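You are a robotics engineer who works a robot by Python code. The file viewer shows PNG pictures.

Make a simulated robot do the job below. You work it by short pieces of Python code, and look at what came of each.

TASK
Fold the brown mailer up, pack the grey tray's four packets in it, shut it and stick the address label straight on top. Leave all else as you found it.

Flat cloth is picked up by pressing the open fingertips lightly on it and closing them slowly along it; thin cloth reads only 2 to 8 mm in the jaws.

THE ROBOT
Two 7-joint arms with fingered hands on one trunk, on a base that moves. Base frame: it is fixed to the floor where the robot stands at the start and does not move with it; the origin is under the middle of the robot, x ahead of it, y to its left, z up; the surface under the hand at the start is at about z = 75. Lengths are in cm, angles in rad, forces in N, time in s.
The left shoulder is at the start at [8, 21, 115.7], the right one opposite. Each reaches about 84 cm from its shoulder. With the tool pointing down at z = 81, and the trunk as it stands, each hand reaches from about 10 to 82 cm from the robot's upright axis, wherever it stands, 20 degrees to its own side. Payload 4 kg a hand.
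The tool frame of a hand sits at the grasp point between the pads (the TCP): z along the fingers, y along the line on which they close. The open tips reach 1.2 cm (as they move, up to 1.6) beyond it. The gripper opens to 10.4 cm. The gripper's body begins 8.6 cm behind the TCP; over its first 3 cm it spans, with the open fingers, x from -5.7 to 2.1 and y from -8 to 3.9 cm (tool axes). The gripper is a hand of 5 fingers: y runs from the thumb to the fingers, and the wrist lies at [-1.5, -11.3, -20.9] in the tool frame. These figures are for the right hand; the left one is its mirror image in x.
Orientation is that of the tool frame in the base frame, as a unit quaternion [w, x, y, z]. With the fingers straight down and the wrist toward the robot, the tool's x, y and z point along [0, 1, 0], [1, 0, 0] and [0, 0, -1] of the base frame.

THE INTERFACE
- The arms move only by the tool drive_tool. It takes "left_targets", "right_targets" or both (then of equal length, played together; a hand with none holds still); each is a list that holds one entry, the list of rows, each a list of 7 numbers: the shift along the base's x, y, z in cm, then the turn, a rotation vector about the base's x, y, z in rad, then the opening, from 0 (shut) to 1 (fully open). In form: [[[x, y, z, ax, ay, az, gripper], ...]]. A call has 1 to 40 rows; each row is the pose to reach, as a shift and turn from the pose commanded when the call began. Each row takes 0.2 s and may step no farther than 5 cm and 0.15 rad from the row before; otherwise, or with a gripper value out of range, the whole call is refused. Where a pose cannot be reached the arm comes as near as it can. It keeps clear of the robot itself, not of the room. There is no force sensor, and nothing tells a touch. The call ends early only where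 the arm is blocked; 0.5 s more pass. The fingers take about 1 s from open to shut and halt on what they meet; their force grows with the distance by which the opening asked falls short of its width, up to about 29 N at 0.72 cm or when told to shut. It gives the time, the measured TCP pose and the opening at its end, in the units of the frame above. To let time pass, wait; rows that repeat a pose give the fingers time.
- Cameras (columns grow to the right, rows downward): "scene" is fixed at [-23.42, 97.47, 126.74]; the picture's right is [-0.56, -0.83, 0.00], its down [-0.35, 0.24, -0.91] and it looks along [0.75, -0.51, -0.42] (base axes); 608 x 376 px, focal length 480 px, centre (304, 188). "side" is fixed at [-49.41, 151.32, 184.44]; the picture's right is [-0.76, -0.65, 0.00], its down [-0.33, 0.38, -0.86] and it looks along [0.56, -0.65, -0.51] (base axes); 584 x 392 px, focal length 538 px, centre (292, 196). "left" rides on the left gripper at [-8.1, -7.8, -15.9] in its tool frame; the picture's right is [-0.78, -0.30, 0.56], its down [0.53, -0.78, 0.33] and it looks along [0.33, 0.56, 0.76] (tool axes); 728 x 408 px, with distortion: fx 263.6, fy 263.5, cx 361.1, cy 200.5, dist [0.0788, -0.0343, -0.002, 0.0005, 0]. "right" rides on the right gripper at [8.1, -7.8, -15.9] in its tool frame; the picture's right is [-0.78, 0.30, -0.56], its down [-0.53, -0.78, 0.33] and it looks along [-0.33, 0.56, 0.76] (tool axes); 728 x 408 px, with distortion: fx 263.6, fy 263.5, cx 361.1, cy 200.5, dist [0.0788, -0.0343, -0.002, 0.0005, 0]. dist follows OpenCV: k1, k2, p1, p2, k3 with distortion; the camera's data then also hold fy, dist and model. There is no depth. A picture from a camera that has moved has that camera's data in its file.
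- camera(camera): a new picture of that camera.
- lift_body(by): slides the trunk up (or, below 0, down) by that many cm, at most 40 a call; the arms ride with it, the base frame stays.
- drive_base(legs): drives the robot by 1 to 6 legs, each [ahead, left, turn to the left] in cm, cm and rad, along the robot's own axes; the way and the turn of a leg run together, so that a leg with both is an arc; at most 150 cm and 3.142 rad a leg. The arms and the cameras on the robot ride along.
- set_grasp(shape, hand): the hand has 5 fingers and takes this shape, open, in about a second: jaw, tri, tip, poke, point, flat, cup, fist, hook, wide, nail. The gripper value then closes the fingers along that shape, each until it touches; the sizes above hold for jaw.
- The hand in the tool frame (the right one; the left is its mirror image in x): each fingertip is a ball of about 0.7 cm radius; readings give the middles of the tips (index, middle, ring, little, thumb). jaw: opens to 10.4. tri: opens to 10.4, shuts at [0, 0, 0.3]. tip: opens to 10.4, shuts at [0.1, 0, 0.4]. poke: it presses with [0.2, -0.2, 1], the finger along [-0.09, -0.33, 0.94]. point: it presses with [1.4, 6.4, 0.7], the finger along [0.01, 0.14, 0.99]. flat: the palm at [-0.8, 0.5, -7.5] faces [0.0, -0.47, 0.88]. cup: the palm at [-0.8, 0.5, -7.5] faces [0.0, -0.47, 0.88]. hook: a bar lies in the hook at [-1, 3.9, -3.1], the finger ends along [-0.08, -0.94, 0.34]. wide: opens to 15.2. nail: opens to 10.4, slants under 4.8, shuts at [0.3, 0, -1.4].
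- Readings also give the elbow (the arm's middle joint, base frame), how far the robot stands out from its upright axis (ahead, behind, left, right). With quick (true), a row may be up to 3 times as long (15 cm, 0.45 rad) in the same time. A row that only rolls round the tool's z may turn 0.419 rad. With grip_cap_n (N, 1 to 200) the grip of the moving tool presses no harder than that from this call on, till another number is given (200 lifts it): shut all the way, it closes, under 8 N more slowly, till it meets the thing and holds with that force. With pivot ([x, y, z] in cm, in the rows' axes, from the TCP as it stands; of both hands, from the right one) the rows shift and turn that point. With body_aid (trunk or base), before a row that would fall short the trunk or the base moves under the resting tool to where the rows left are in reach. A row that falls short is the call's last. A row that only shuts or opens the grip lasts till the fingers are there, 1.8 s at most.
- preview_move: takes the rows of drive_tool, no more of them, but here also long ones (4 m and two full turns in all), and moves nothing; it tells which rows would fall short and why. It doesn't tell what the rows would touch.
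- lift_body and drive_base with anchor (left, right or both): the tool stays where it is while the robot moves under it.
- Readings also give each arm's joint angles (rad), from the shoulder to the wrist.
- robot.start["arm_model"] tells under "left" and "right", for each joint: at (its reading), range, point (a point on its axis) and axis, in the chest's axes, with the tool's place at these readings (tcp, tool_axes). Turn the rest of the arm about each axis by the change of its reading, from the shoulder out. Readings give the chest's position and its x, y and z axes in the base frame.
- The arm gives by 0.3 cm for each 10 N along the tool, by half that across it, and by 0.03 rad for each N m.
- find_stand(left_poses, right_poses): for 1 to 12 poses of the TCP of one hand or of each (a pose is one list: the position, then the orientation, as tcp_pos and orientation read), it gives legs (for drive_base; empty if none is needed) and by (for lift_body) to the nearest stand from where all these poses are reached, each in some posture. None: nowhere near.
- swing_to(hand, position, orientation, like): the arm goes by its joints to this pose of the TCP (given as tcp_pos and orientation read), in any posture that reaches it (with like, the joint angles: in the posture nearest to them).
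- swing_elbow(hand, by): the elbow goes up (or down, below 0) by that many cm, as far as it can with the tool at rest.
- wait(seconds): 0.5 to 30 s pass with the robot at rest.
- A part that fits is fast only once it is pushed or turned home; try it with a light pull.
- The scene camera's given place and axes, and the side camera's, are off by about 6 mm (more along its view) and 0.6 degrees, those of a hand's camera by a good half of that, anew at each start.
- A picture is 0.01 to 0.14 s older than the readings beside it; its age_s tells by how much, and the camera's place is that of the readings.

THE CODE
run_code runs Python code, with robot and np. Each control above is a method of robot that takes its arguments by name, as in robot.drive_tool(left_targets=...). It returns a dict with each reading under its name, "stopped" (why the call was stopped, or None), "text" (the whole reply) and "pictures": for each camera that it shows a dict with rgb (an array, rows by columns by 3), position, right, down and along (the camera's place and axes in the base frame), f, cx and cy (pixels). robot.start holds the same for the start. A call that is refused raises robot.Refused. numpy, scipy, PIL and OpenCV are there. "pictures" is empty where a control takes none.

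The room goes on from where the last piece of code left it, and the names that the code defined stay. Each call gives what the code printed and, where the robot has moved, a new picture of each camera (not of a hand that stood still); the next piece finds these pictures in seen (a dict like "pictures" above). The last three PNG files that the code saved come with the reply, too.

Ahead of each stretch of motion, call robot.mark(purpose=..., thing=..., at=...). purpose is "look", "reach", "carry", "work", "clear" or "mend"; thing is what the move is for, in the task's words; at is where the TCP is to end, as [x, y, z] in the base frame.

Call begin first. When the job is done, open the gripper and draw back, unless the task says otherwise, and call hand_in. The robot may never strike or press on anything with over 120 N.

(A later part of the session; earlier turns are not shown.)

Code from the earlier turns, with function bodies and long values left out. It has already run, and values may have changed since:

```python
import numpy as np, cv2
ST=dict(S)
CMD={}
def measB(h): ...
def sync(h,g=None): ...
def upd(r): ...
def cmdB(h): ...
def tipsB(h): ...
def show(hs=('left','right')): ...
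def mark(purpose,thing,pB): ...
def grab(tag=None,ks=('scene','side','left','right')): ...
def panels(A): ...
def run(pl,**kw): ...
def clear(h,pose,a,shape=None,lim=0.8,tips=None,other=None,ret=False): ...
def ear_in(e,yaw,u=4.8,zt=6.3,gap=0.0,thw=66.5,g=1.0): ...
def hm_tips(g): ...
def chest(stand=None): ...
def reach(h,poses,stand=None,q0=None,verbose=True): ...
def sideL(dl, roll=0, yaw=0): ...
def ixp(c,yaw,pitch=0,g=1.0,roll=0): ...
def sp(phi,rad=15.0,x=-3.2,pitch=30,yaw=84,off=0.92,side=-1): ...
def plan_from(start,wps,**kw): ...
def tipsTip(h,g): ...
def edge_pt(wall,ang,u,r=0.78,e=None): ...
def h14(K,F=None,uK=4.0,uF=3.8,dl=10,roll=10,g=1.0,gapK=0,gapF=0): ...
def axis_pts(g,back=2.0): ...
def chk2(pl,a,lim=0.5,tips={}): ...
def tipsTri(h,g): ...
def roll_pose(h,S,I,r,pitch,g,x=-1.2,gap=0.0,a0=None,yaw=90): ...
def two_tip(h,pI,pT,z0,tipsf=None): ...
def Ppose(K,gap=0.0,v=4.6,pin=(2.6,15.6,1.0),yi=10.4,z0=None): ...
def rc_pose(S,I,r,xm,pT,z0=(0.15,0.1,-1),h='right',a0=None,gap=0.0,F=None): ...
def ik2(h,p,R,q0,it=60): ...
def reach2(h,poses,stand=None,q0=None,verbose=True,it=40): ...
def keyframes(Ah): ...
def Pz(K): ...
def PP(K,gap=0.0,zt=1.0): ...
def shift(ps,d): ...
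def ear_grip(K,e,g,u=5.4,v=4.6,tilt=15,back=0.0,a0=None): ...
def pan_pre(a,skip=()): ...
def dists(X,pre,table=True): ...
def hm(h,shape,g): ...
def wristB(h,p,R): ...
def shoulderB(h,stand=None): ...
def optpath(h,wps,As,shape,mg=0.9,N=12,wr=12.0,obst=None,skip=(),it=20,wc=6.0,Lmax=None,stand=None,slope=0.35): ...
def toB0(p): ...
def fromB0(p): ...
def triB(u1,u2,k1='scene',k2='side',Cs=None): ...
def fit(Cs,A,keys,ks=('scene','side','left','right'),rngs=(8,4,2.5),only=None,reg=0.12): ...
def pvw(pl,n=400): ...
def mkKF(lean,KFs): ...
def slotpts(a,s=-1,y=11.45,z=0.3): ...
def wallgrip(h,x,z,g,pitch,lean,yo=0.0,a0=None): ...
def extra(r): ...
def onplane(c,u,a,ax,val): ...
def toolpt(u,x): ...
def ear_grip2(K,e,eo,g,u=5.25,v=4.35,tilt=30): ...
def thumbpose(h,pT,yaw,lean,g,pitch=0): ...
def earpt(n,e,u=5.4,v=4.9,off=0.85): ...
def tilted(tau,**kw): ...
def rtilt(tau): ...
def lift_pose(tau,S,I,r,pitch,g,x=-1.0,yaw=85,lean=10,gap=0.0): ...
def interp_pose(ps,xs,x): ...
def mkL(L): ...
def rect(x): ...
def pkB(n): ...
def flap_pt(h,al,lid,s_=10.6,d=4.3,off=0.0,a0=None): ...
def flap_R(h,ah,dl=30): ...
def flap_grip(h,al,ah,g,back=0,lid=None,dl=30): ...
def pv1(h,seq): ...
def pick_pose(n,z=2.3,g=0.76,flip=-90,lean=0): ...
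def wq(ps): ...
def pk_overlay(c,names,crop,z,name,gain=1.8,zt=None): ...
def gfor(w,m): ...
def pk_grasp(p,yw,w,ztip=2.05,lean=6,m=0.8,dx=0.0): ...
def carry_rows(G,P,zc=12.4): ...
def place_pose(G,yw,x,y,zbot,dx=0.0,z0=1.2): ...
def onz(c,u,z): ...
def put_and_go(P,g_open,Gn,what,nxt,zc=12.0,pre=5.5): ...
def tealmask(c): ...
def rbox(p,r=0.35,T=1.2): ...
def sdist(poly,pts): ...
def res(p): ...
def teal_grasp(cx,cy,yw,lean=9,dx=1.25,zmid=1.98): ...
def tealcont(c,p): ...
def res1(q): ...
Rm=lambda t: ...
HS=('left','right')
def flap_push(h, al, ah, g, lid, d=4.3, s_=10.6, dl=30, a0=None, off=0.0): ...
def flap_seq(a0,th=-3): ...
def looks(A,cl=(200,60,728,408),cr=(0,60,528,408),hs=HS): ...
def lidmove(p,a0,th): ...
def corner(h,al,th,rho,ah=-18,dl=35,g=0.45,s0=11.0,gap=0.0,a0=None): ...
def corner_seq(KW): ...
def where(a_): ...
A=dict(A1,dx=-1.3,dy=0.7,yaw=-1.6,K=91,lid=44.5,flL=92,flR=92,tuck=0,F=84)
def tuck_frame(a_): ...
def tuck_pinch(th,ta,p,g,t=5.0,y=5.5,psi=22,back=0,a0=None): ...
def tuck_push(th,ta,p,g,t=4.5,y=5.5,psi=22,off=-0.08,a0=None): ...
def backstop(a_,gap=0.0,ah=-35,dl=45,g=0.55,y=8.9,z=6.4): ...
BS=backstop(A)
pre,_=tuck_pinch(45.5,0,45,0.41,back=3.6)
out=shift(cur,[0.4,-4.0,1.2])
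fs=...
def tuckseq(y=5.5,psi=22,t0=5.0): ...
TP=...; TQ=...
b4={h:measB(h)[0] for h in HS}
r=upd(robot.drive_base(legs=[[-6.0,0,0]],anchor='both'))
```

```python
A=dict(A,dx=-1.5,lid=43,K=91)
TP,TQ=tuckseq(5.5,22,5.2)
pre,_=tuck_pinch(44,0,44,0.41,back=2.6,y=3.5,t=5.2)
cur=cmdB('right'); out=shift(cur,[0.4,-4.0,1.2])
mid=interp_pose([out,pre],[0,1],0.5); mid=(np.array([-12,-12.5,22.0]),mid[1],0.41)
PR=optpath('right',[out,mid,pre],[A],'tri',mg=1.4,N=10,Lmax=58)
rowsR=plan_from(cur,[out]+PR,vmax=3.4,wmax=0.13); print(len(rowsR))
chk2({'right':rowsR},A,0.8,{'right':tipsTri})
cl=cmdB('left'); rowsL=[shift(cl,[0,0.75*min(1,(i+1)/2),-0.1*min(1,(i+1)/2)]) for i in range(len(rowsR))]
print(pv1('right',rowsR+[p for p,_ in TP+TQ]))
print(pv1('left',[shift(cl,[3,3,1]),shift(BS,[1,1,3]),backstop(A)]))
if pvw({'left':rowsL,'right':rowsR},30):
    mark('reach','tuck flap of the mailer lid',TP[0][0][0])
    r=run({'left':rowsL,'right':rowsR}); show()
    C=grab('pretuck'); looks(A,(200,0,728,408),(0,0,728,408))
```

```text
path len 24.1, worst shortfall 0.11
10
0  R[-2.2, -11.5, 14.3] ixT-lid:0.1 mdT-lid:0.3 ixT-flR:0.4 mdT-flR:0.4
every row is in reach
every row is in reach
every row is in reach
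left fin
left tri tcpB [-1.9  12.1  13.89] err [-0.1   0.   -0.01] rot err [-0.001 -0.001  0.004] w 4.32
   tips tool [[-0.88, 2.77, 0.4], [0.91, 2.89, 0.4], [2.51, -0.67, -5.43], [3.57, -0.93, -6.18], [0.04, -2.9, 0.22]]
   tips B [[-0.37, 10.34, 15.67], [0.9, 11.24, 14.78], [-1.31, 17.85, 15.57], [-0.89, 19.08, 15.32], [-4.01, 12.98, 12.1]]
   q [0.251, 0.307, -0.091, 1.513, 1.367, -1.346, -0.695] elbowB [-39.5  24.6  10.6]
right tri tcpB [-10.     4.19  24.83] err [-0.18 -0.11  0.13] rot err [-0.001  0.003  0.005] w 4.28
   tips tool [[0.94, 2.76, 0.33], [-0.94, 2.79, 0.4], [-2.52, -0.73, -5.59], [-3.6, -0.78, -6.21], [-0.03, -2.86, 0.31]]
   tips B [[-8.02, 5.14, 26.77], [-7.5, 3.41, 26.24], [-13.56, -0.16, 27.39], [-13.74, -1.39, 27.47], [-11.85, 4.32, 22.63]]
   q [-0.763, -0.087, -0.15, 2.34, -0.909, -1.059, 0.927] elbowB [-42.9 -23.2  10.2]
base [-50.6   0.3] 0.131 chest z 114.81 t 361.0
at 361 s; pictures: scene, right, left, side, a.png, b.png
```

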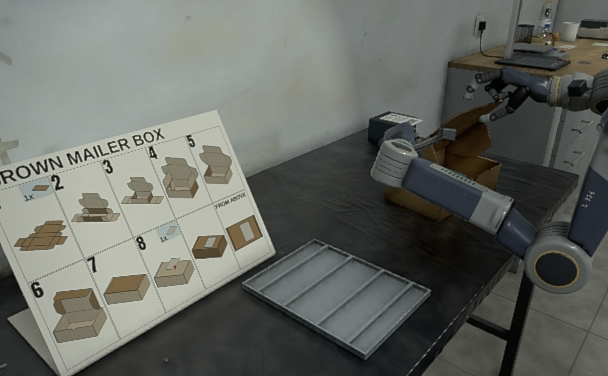

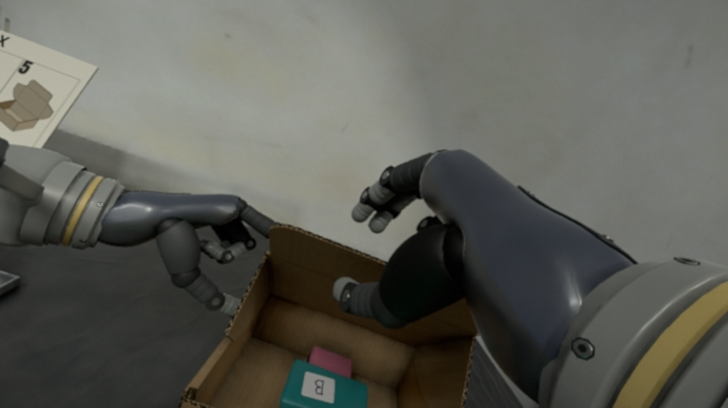

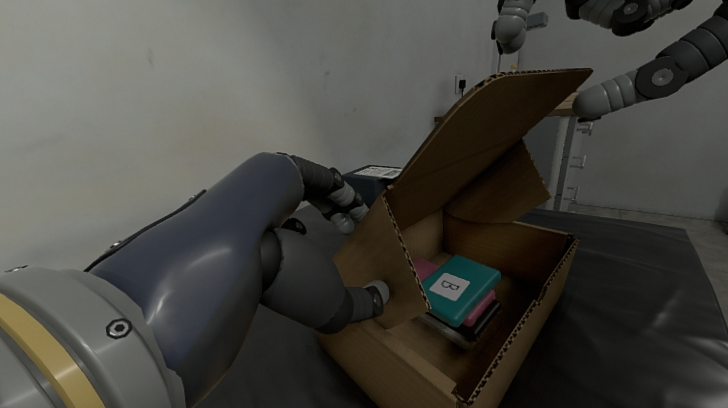

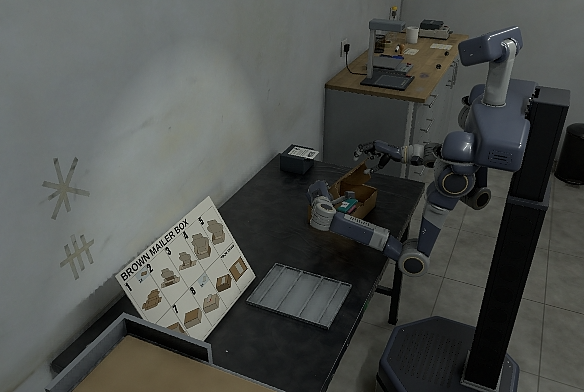

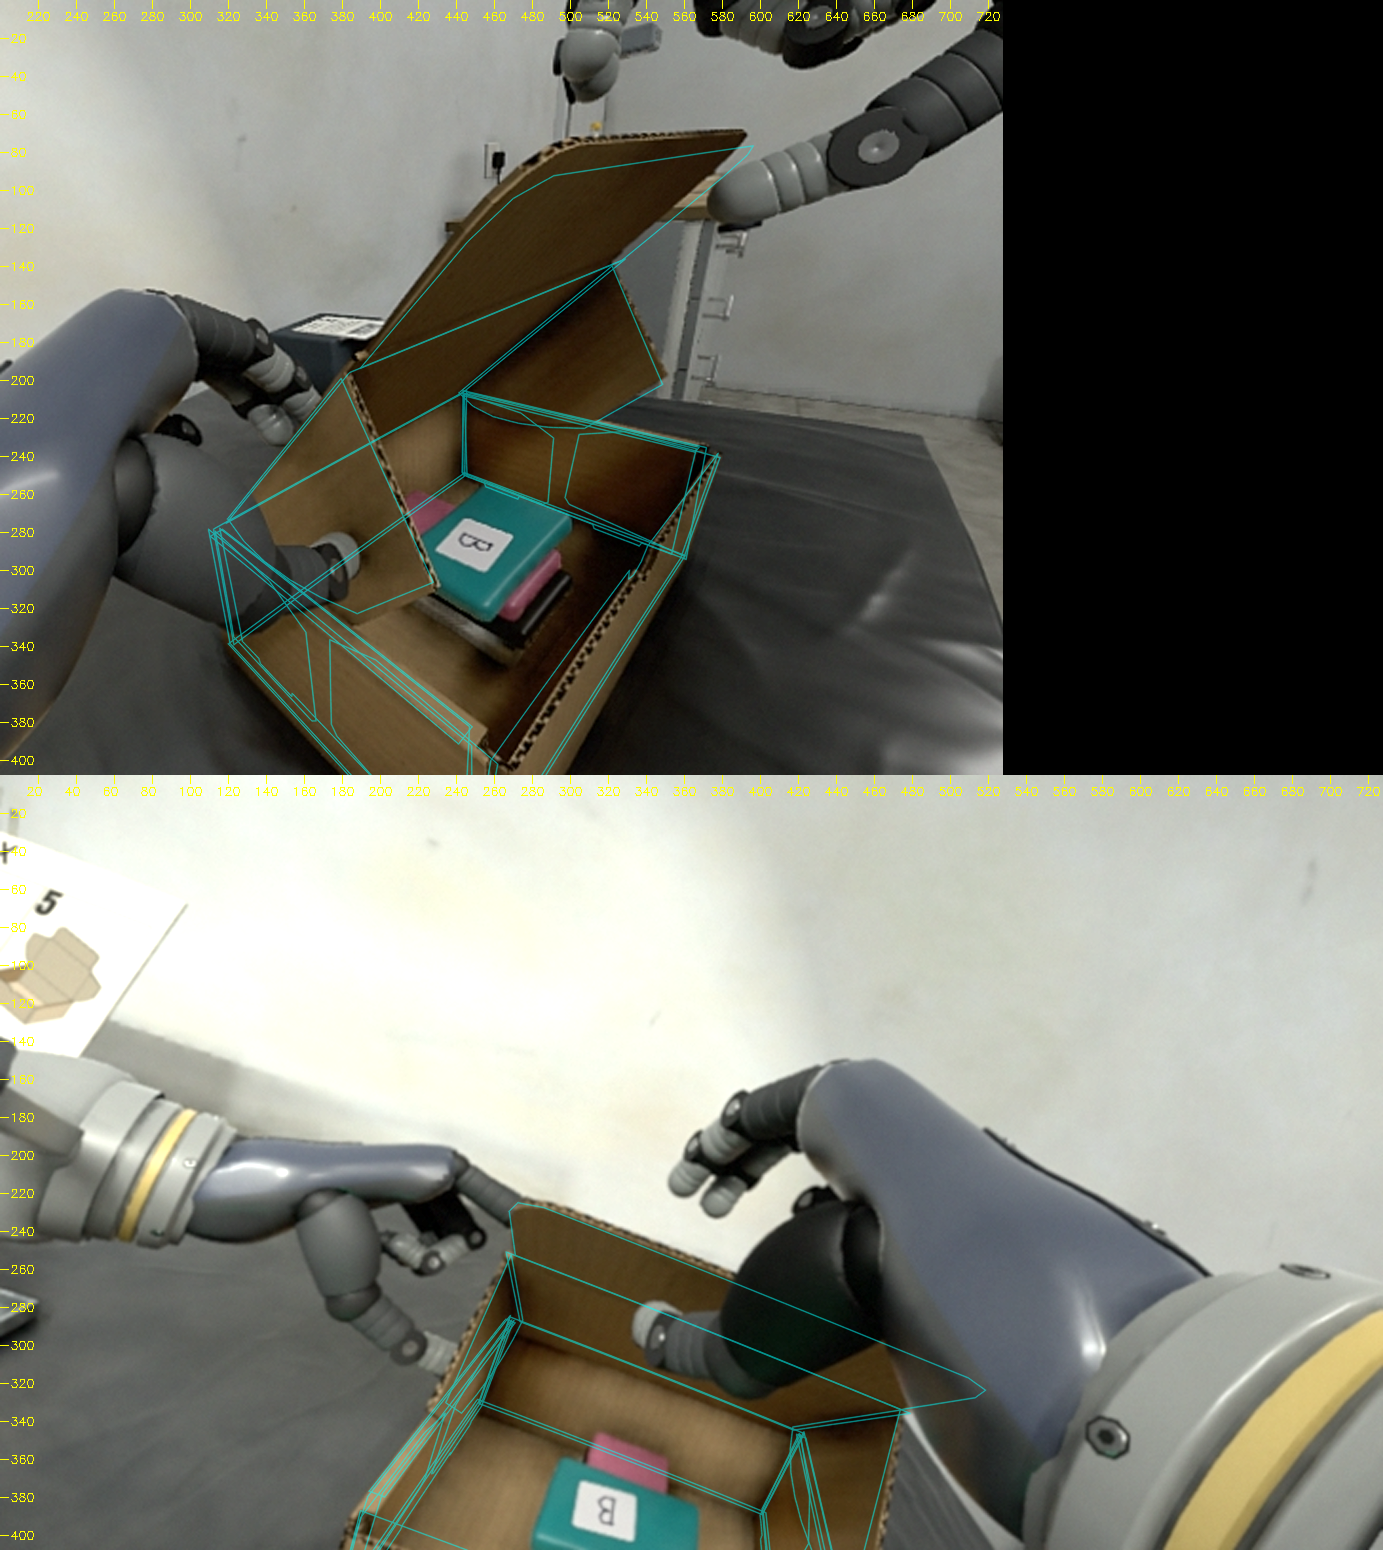

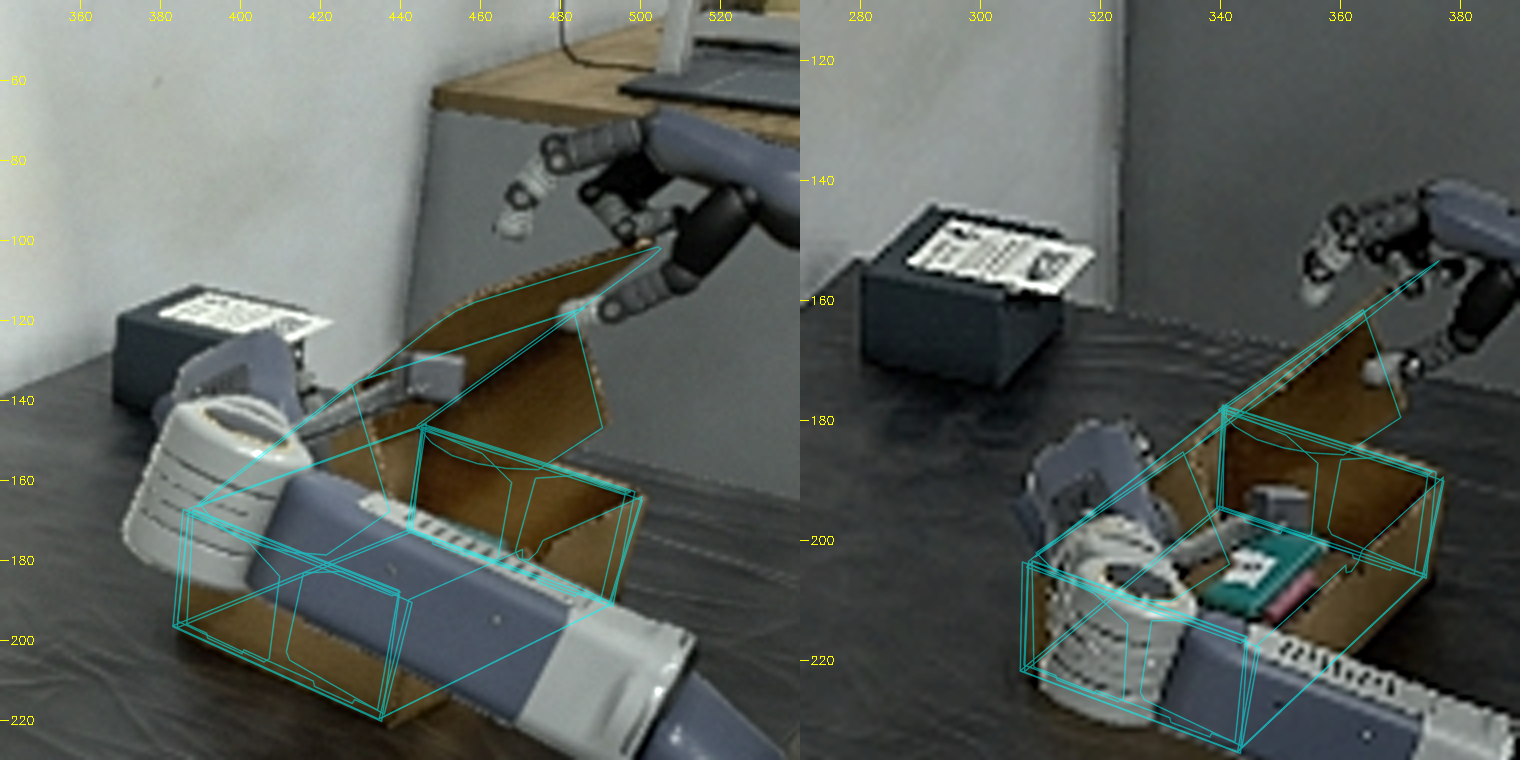

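```python
A1=fit(C,dict(A,lid=41.8,dx=-1.7,F=83),['dx','dy','yaw','lid','tuck'],rngs=(5,3,2),only=['lid','flL','flR','tuck','SL','SR','floor','K'])
A=dict(A1,tuck=0,lid=A1['lid']+A1['tuck']*0.3); th0=A['lid']+A['K']-90; print(th0)
ps,_=tuck_pinch(th0,0,th0,0.25,t=5.2)
rows=plan_from(cmdB('right'),[ps],vmax=1.8); rows.append((ps[0],ps[1],0.0))
if pvw({'right':rows},30):
    r=run({'right':rows},grip_cap_n=16); show()
    C=grab('tuckpinch'); looks(A,(200,0,728,408),(100,100,628,408))
```

```text
{'dx': -2.05, 'dy': 0.75, 'yaw': -0.7, 'lid': 40.28, 'tuck': 0.2} {'scene': (106, 0.55), 'side': (188, 0.28), 'left': (84, 0.47), 'right': (19, 1.9)}
41.34
every row is in reach
right fi
left tri tcpB [-1.9 12.1 13.9] err [-0.1  0.   0. ] rot err [-0.002 -0.     0.001] w 4.34
   tips tool [[-0.88, 2.77, 0.4], [0.91, 2.89, 0.4], [2.51, -0.67, -5.43], [3.57, -0.93, -6.18], [0.04, -2.9, 0.22]]
   tips B [[-0.37, 10.34, 15.68], [0.9, 11.23, 14.79], [-1.3, 17.85, 15.57], [-0.87, 19.08, 15.32], [-4.01, 12.98, 12.11]]
   q [0.251, 0.307, -0.091, 1.513, 1.367, -1.346, -0.695] elbowB [-39.5  24.6  10.6]
right tri tcpB [-7.8   6.39 23.44] err [ 0.1   0.21 -0.03] rot err [ 0.    -0.003  0.002] w 0.11
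   tips tool [[0.93, 0.4, 0.36], [-0.92, 0.49, 0.4], [-2.56, -0.68, -5.83], [-3.6, -0.81, -6.37], [-0.03, -0.83, 0.24]]
   tips B [[-7.5, 7.38, 23.72], [-6.96, 5.68, 23.23], [-11.3, 1.86, 26.32], [-11.49, 0.7, 26.31], [-8.26, 6.45, 22.71]]
   q [-0.731, -0.003, -0.124, 2.246, -0.813, -1.049, 0.901] elbowB [-41.2 -21.3   9.7]
base [-50.6   0.3] 0.131 chest z 114.81 t 363.7
at 364 s; pictures: scene, right, side, a.png, b.png
```

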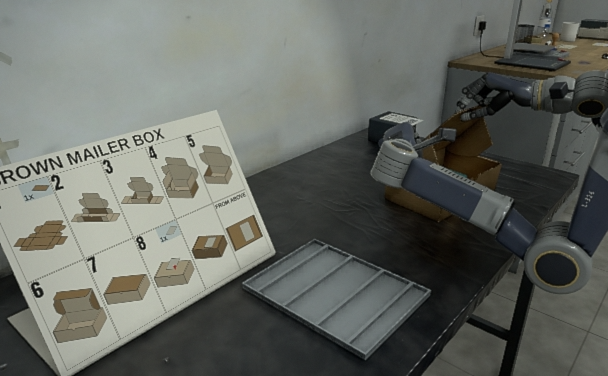

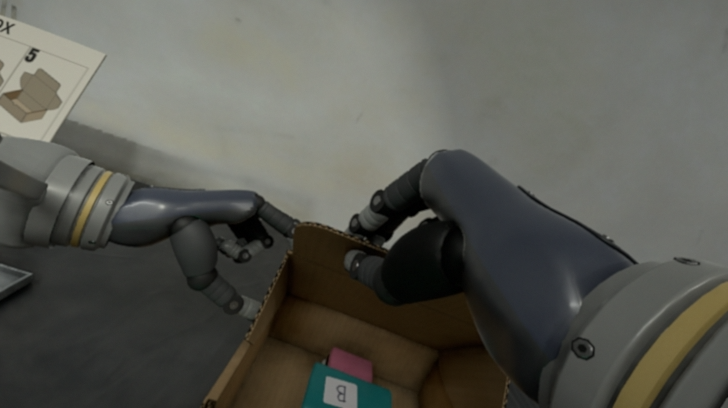

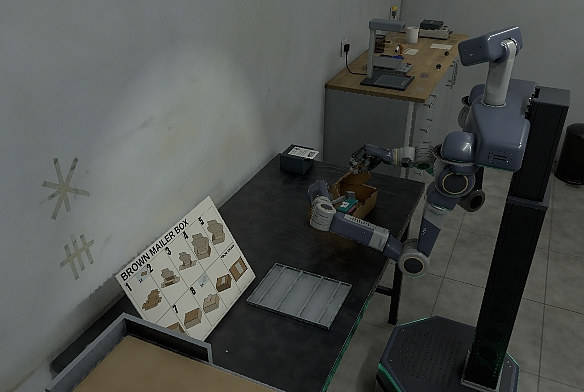

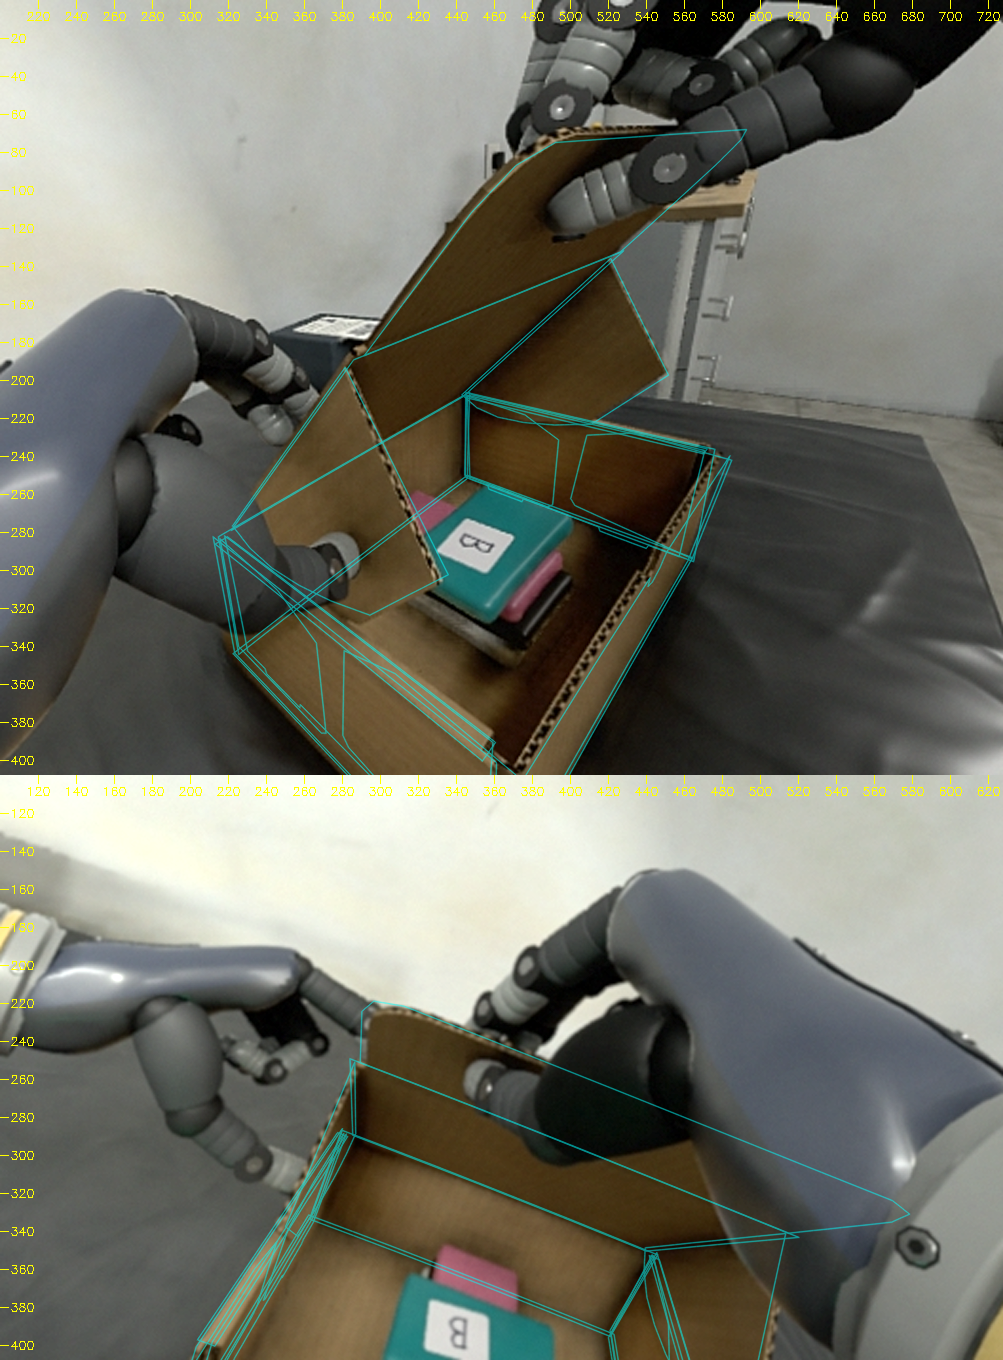

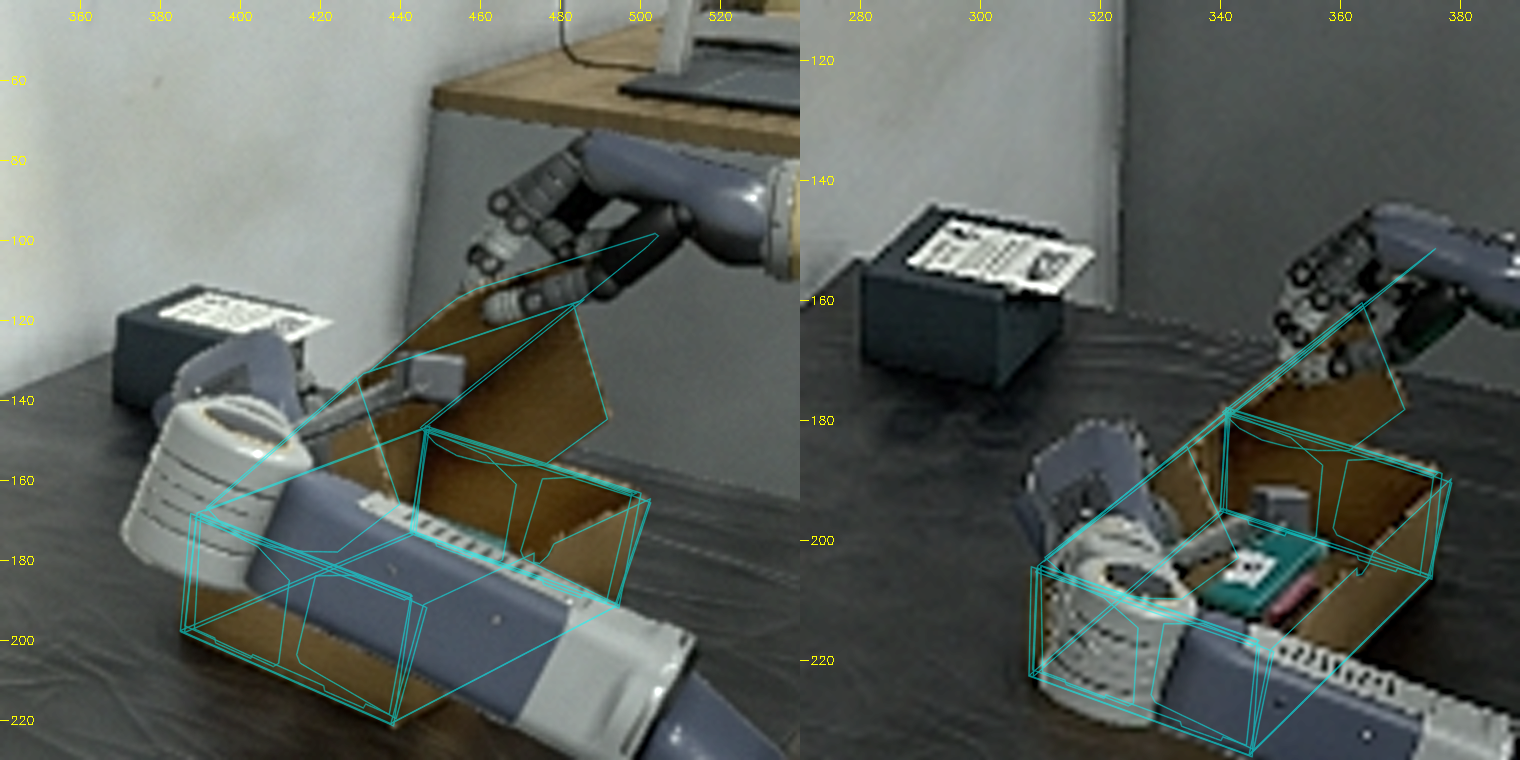

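```python
A=dict(A,dx=-1.85,K=90.5,lid=41.3,yaw=-0.9)
BS=backstop(A,gap=0.2)
cl=cmdB('left'); o1=shift(cl,[1.0,1.0,0.6]); o2=shift(BS,[0.8,0.8,2.5])
PL=optpath('left',[o1,o2],[A],'tri',mg=1.0,N=8,Lmax=58)
rowsL=plan_from(cl,[o1]+PL+[BS],vmax=2.5,wmax=0.13); print(len(rowsL))
chk2({'left':rowsL},A,0.6,{'left':tipsTri})
if pvw({'left':rowsL},30):
    mark('reach','back wall of the mailer',BS[0])
    r=run({'left':rowsL}); show()
    C=grab('backstop'); looks(A,(200,0,728,408),(100,100,628,408))
```

```text
path len 8.6, worst shortfall 0.02
8
0  L[-1.0, 12.7, 14.2] ixT-lid:0.4 mdT-lid:0.6
6  L[4.9, 12.6, 7.2] ixT-K:0.5
7  L[4.6, 12.3, 6.1] ixT-K:0.2 thT-SL:0.5
every row is in reach
left fin
left tri tcpB [ 4.43 12.24  5.98] err [-0.17 -0.04 -0.11] rot err [-0.002  0.    -0.003] w 5.55
   tips tool [[-0.93, 3.48, 0.38], [0.84, 3.44, 0.36], [2.51, -0.67, -5.43], [3.57, -0.93, -6.18], [0.15, -3.54, 0.3]]
   tips B [[6.7, 9.44, 6.37], [7.41, 10.48, 5.13], [7.2, 17.17, 8.04], [7.74, 18.36, 7.81], [1.51, 14.23, 5.66]]
   q [0.145, 0.848, -0.234, 0.714, 1.147, -1.506, -0.524] elbowB [-25.2  28.4  18.4]
right tri tcpB [-7.81  6.4  23.49] err [0.09 0.22 0.02] rot err [ 0.002 -0.001  0.001] w 0.0
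   tips tool [[0.93, 0.4, 0.36], [-0.92, 0.49, 0.4], [-2.5, -0.51, -6.55], [-3.71, -0.55, -7.1], [-0.03, -0.83, 0.24]]
   tips B [[-7.5, 7.39, 23.77], [-6.97, 5.69, 23.28], [-11.64, 1.66, 27.0], [-11.72, 0.34, 27.01], [-8.27, 6.47, 22.77]]
   q [-0.733, -0.003, -0.124, 2.248, -0.817, -1.049, 0.902] elbowB [-41.2 -21.3   9.7]
base [-50.6   0.3] 0.131 chest z 114.76 t 365.8
at 366 s; pictures: scene, left, side, a.png, b.png
```

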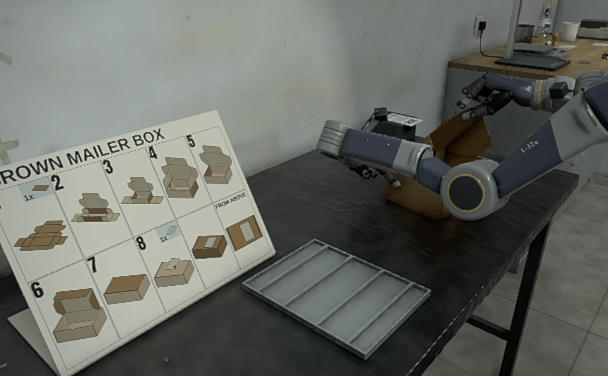

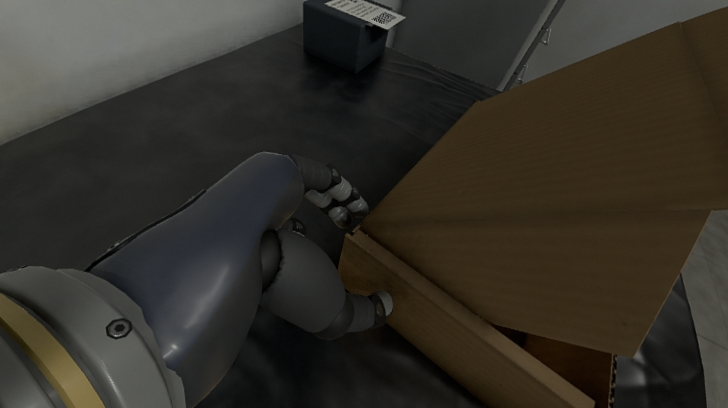

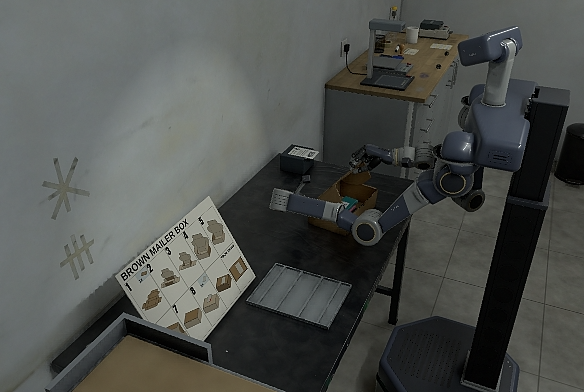

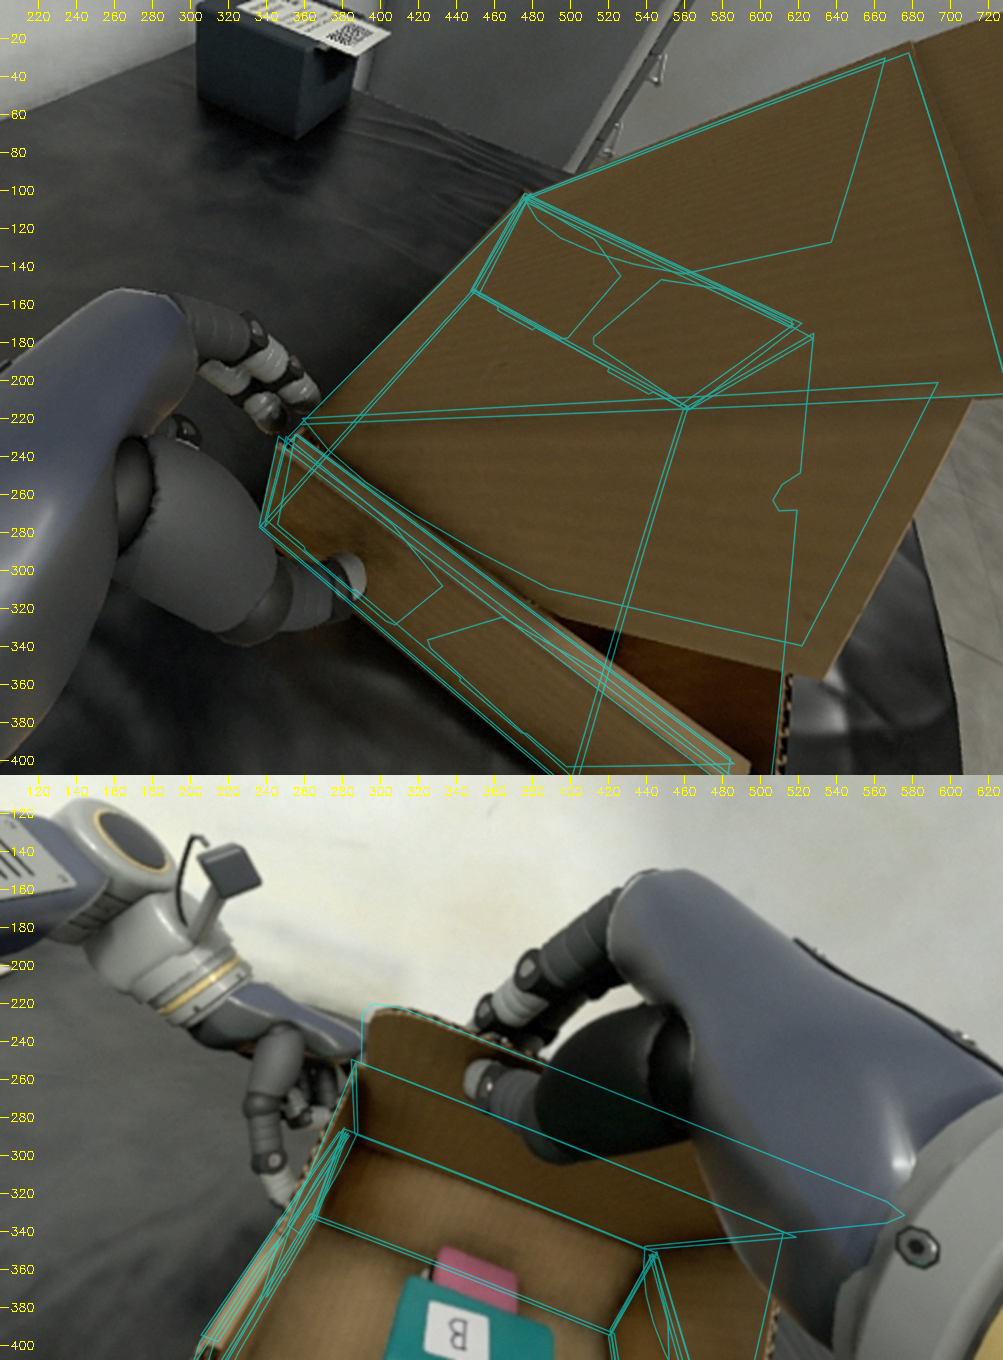

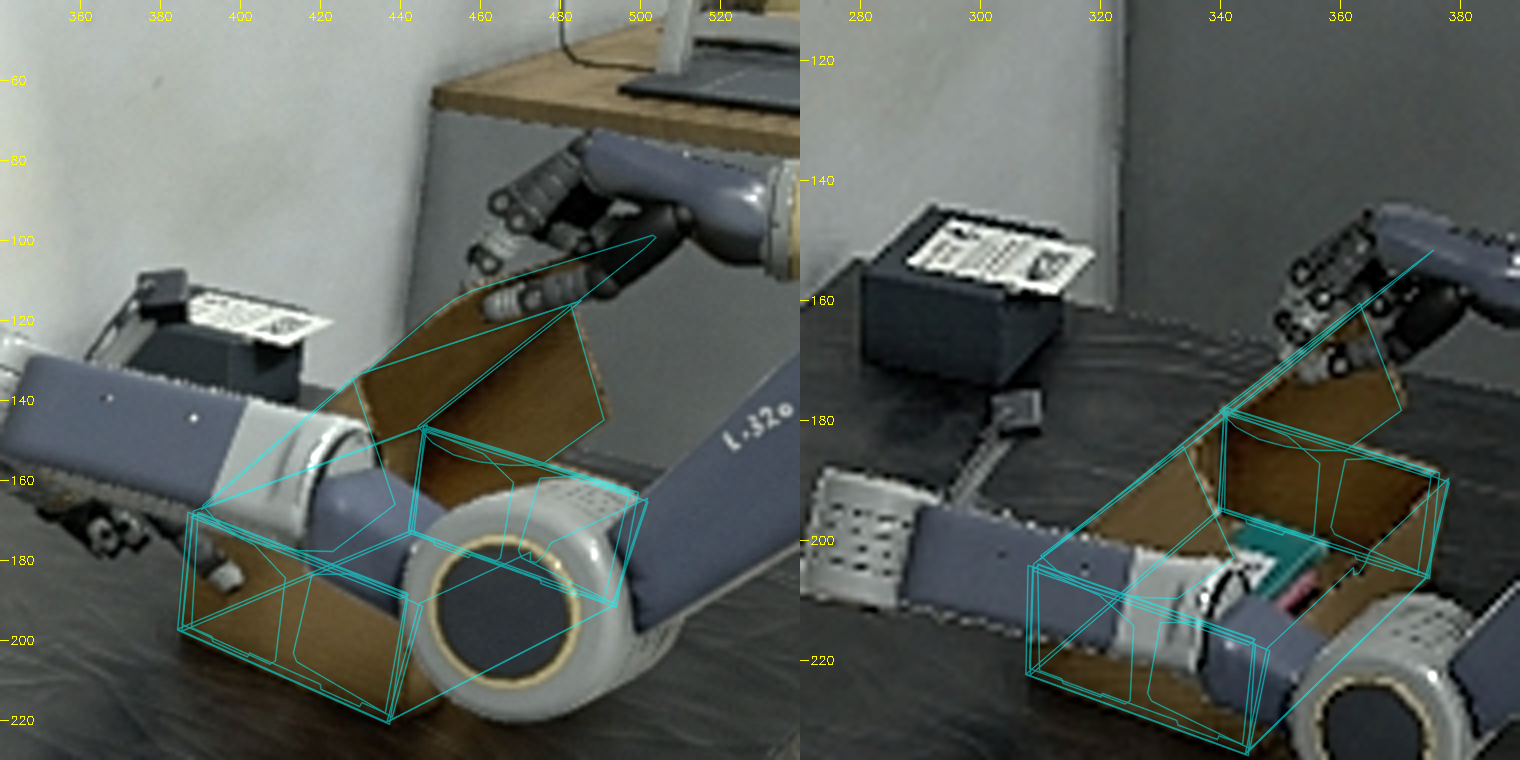

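```python
A=dict(A,dx=-1.75)
TP=[]
for t in np.linspace(0,1,10)[1:]:
    th=41.8-6.3*t*t; ta=62*t; p=th+ta+3*np.sin(np.pi*min(1,t*1.4))-7.5*t**3
    TP.append(tuck_pinch(th,ta,p,0.0,t=5.25))
print([round(float(np.degrees(np.arctan2(p[1][2,1],p[1][0,1])))) for p,_ in TP], np.round(TP[0][0][0]-cmdB('right')[0],2), np.round(wristB('right',*TP[-1][0][:2]),1))
rows=[p for p,_ in TP]
if pvw({'right':rows},30):
    mark('work','tuck flap of the mailer lid',rows[-1][0])
    r=run({'right':rows}); show()
    C=grab('tuck60'); A=TP[-1][1]; looks(A,(200,0,728,408),(100,100,628,408))
```

```text
[50, 58, 64, 70, 75, 79, 83, 87, 90] [-0.23  0.03 -0.54] [-27.2  -2.7   8.3]
every row is in reach
right fi
Traceback (most recent call last):
  File "code228", line 10, in <module>
    r=run({'right':rows}); show()
  File "code10", line 89, in run
    r=upd(robot.drive_tool(**{h+'_targets':[rows_of(h,ps[i:i+40])] for h,ps in pl.items()},**kw))
          ~~~~~~~~~~~~~~~~^^^^^^^^^^^^^^^^^^^^^^^^^^^^^^^^^^^^^^^^^^^^^^^^^^^^^^^^^^^^^^^^^^^^^^
Refused: row 1 steps farther than a row can; nothing moved
at 366 s; pictures: scene, side
```

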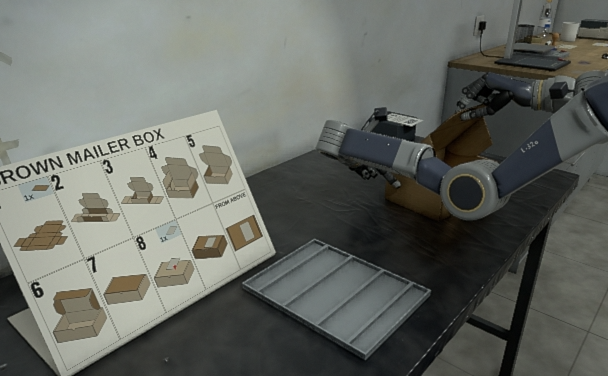

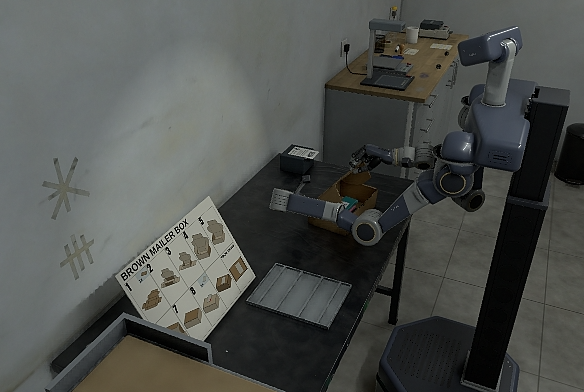

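```python
rows=plan_from(cmdB('right'),[p for p,_ in TP],vmax=1.5,wmax=0.1); print(len(rows))
if pvw({'right':rows},30):
    mark('work','tuck flap of the mailer lid',rows[-1][0])
    r=run({'right':rows}); show()
    C=grab('tuck60'); A=TP[-1][1]; looks(A,(200,0,728,408),(100,100,628,408))
```

```text
10
every row is in reach
right fi
left tri tcpB [ 4.72 12.43  6.17] err [0.12 0.16 0.08] rot err [-0.    -0.005  0.013] w 5.96
   tips tool [[-0.9, 4.03, 0.37], [0.85, 3.65, 0.36], [2.51, -0.67, -5.43], [3.57, -0.93, -6.18], [0.01, -3.62, 0.33]]
   tips B [[7.5, 9.37, 6.56], [7.91, 10.61, 5.33], [7.4, 17.41, 8.25], [7.92, 18.6, 8.03], [1.63, 14.33, 5.91]]
   q [0.147, 0.852, -0.232, 0.712, 1.145, -1.494, -0.52] elbowB [-25.3  28.5  18.3]
right tri tcpB [-8.75  6.16 19.93] err [-0.53 -0.05  0.38] rot err [ 0.006 -0.004  0.004] w 0.0
   tips tool [[0.63, 0.67, 0.46], [-0.88, 0.59, 0.26], [-2.48, -0.41, -6.54], [-3.71, -0.55, -7.1], [0.02, -0.62, 0.22]]
   tips B [[-8.55, 6.91, 20.61], [-8.19, 5.44, 20.52], [-13.94, 1.48, 19.47], [-14.01, 0.13, 19.32], [-8.55, 6.27, 19.31]]
   q [-0.937, -0.243, 0.105, 1.656, -2.552, -0.983, 2.416] elbowB [-44.8 -27.8  11.2]
base [-50.6   0.3] 0.131 chest z 114.69 t 368.3
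at 368 s; pictures: scene, right, left, side, a.png, b.png
```

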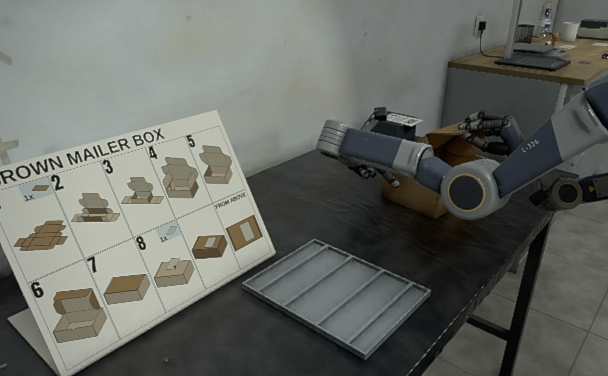

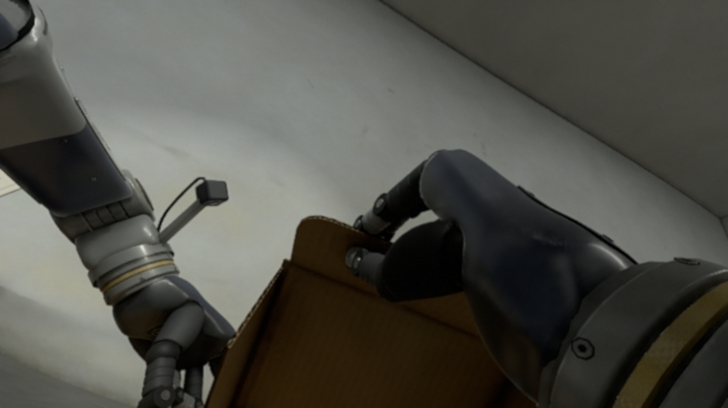

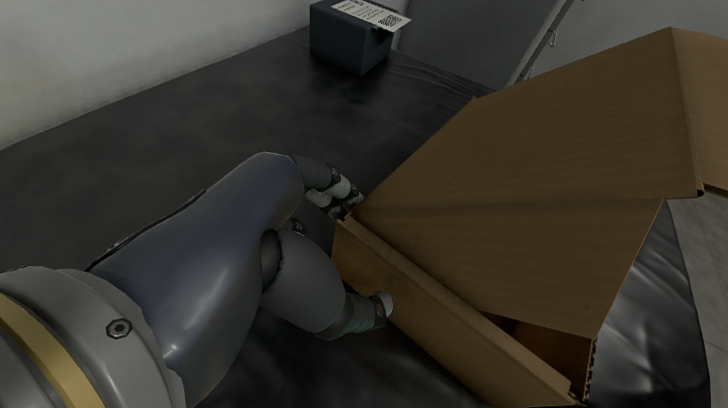

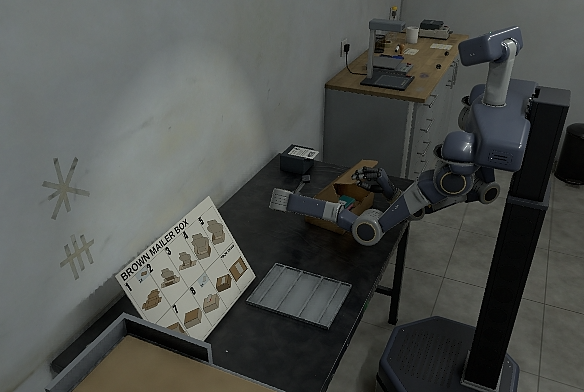

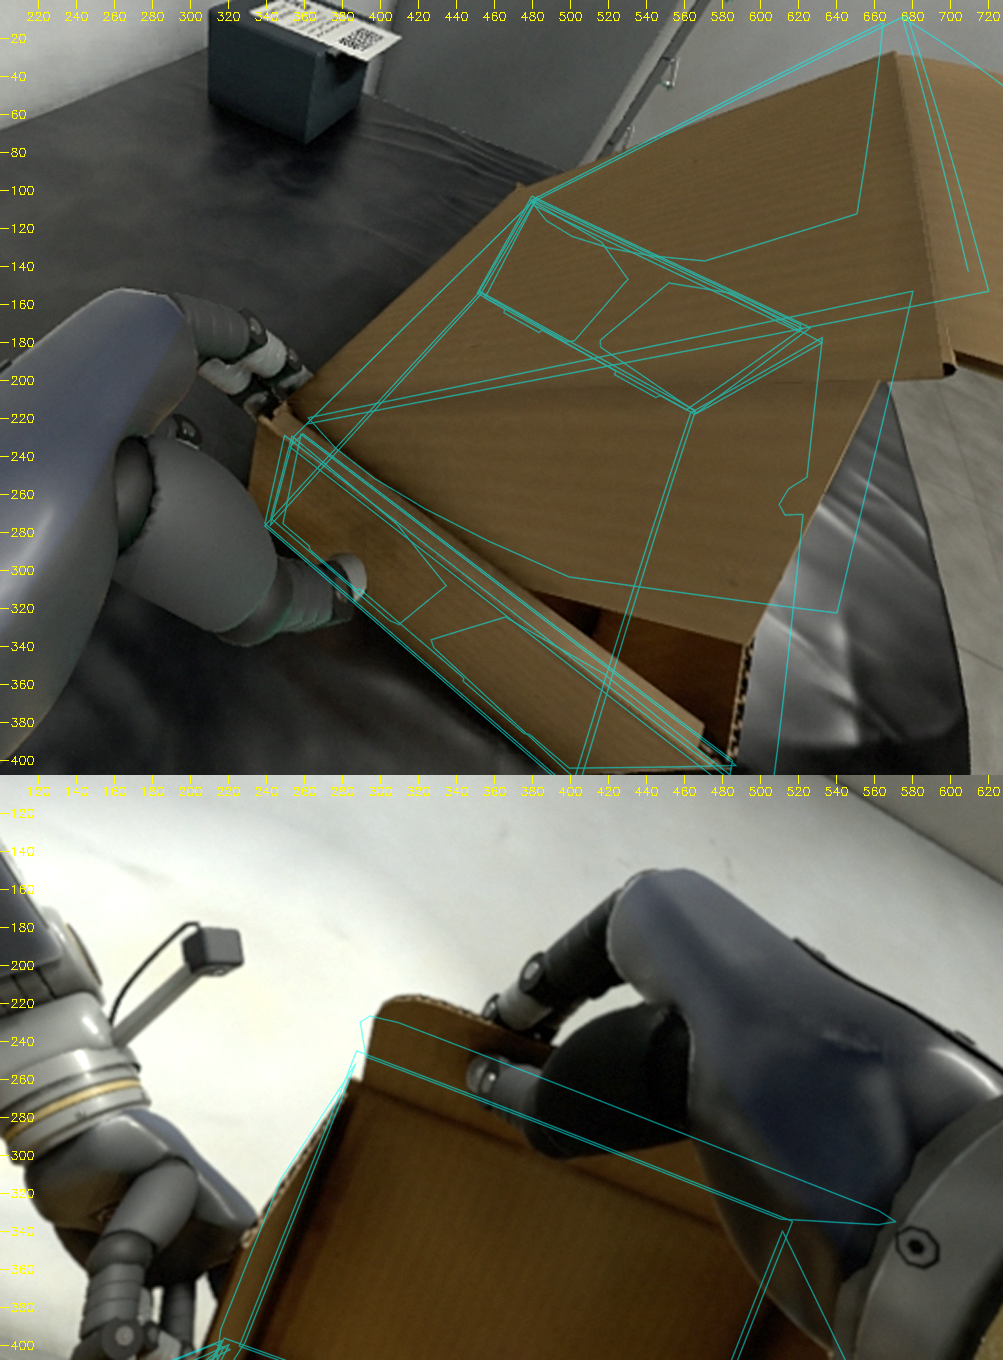

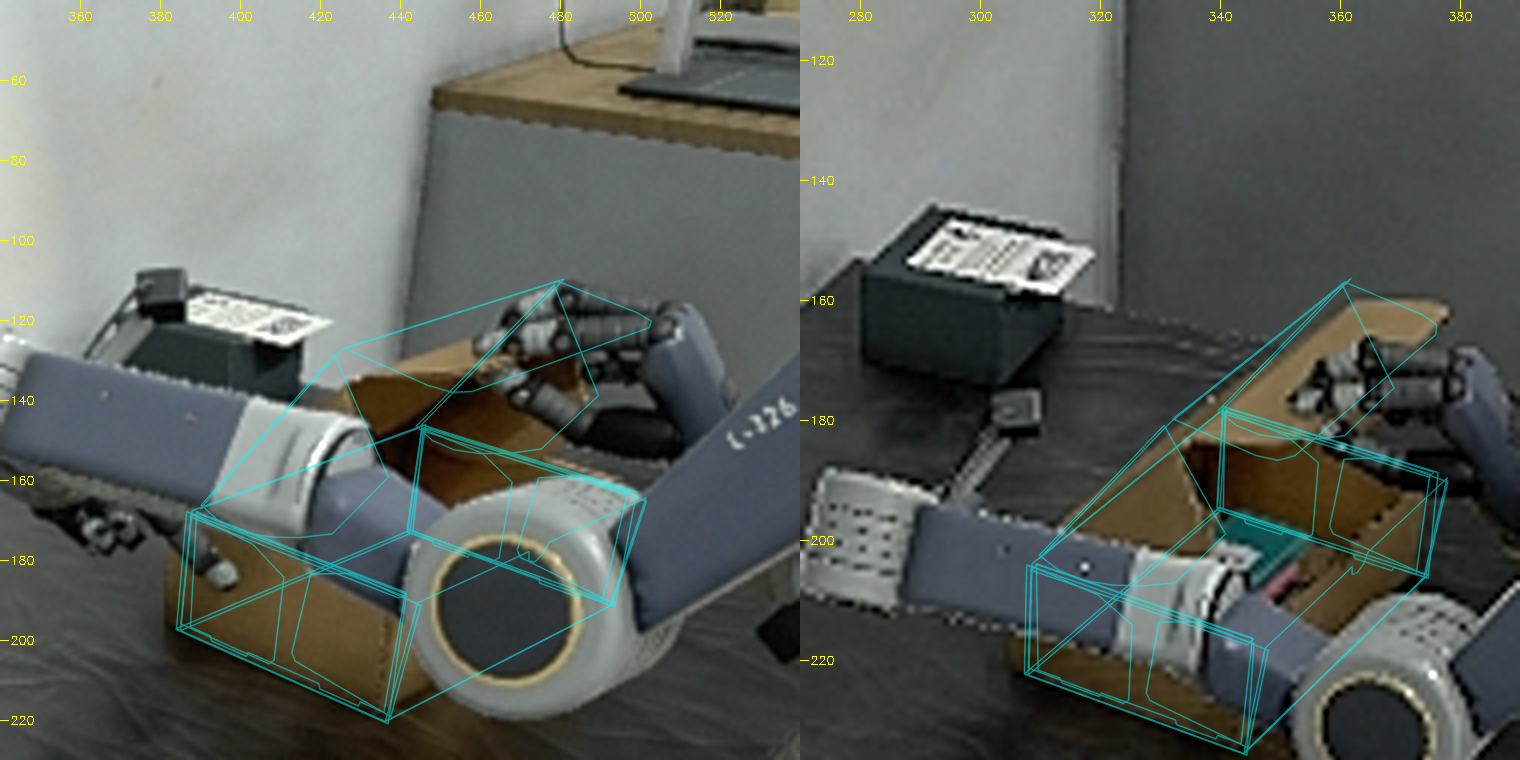

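```python
A1=fit(C,dict(A,lid=42,dx=-0.9,tuck=40,flL=89,flR=89),['dx','dy','yaw','lid','tuck'],rngs=(7,4,2),only=['lid','flL','flR','tuck','SL','SR','floor','K'])
looks(A1,(200,0,728,408),(100,100,628,408))
def whereT(a_):
    M=tuck_frame(a_); q=(tipsB('right')[[0,1,4]]-M[:3,3])@M[:3,:3]-[30.55,0,0]; print('right tips t,y,n',np.round(q,2).tolist())
    M=panels(a_)['K'][1]; q=(tipsB('left')[[0,1]]-M[:3,3])@M[:3,:3]-[7.7,0,0]; print('left tips z,y,n',np.round(q,2).tolist())
    tip=(np.linalg.inv(panels(a_)['floor'][1])@tuck_frame(a_)@[37.7,0,0,1])[:3]; print('tuck tip (box)',np.round(tip,2))
whereT(A1)
```

```text
{'dx': -0.82, 'dy': 0.45, 'yaw': -0.47, 'lid': 43.74, 'tuck': 33.48} {'scene': (65, 0.4), 'side': (210, 0.43), 'left': (83, 0.41), 'right': (20, 1.18)}
right tips t,y,n [[5.32, 6.4, -0.55], [4.94, 4.93, -0.55], [5.04, 5.75, 0.71]]
left tips z,y,n [[6.4, 8.99, -0.45], [5.17, 10.23, -0.84]]
tuck tip (box) [-9.68  0.   20.46]
at 368 s; pictures: a.png, b.png
```

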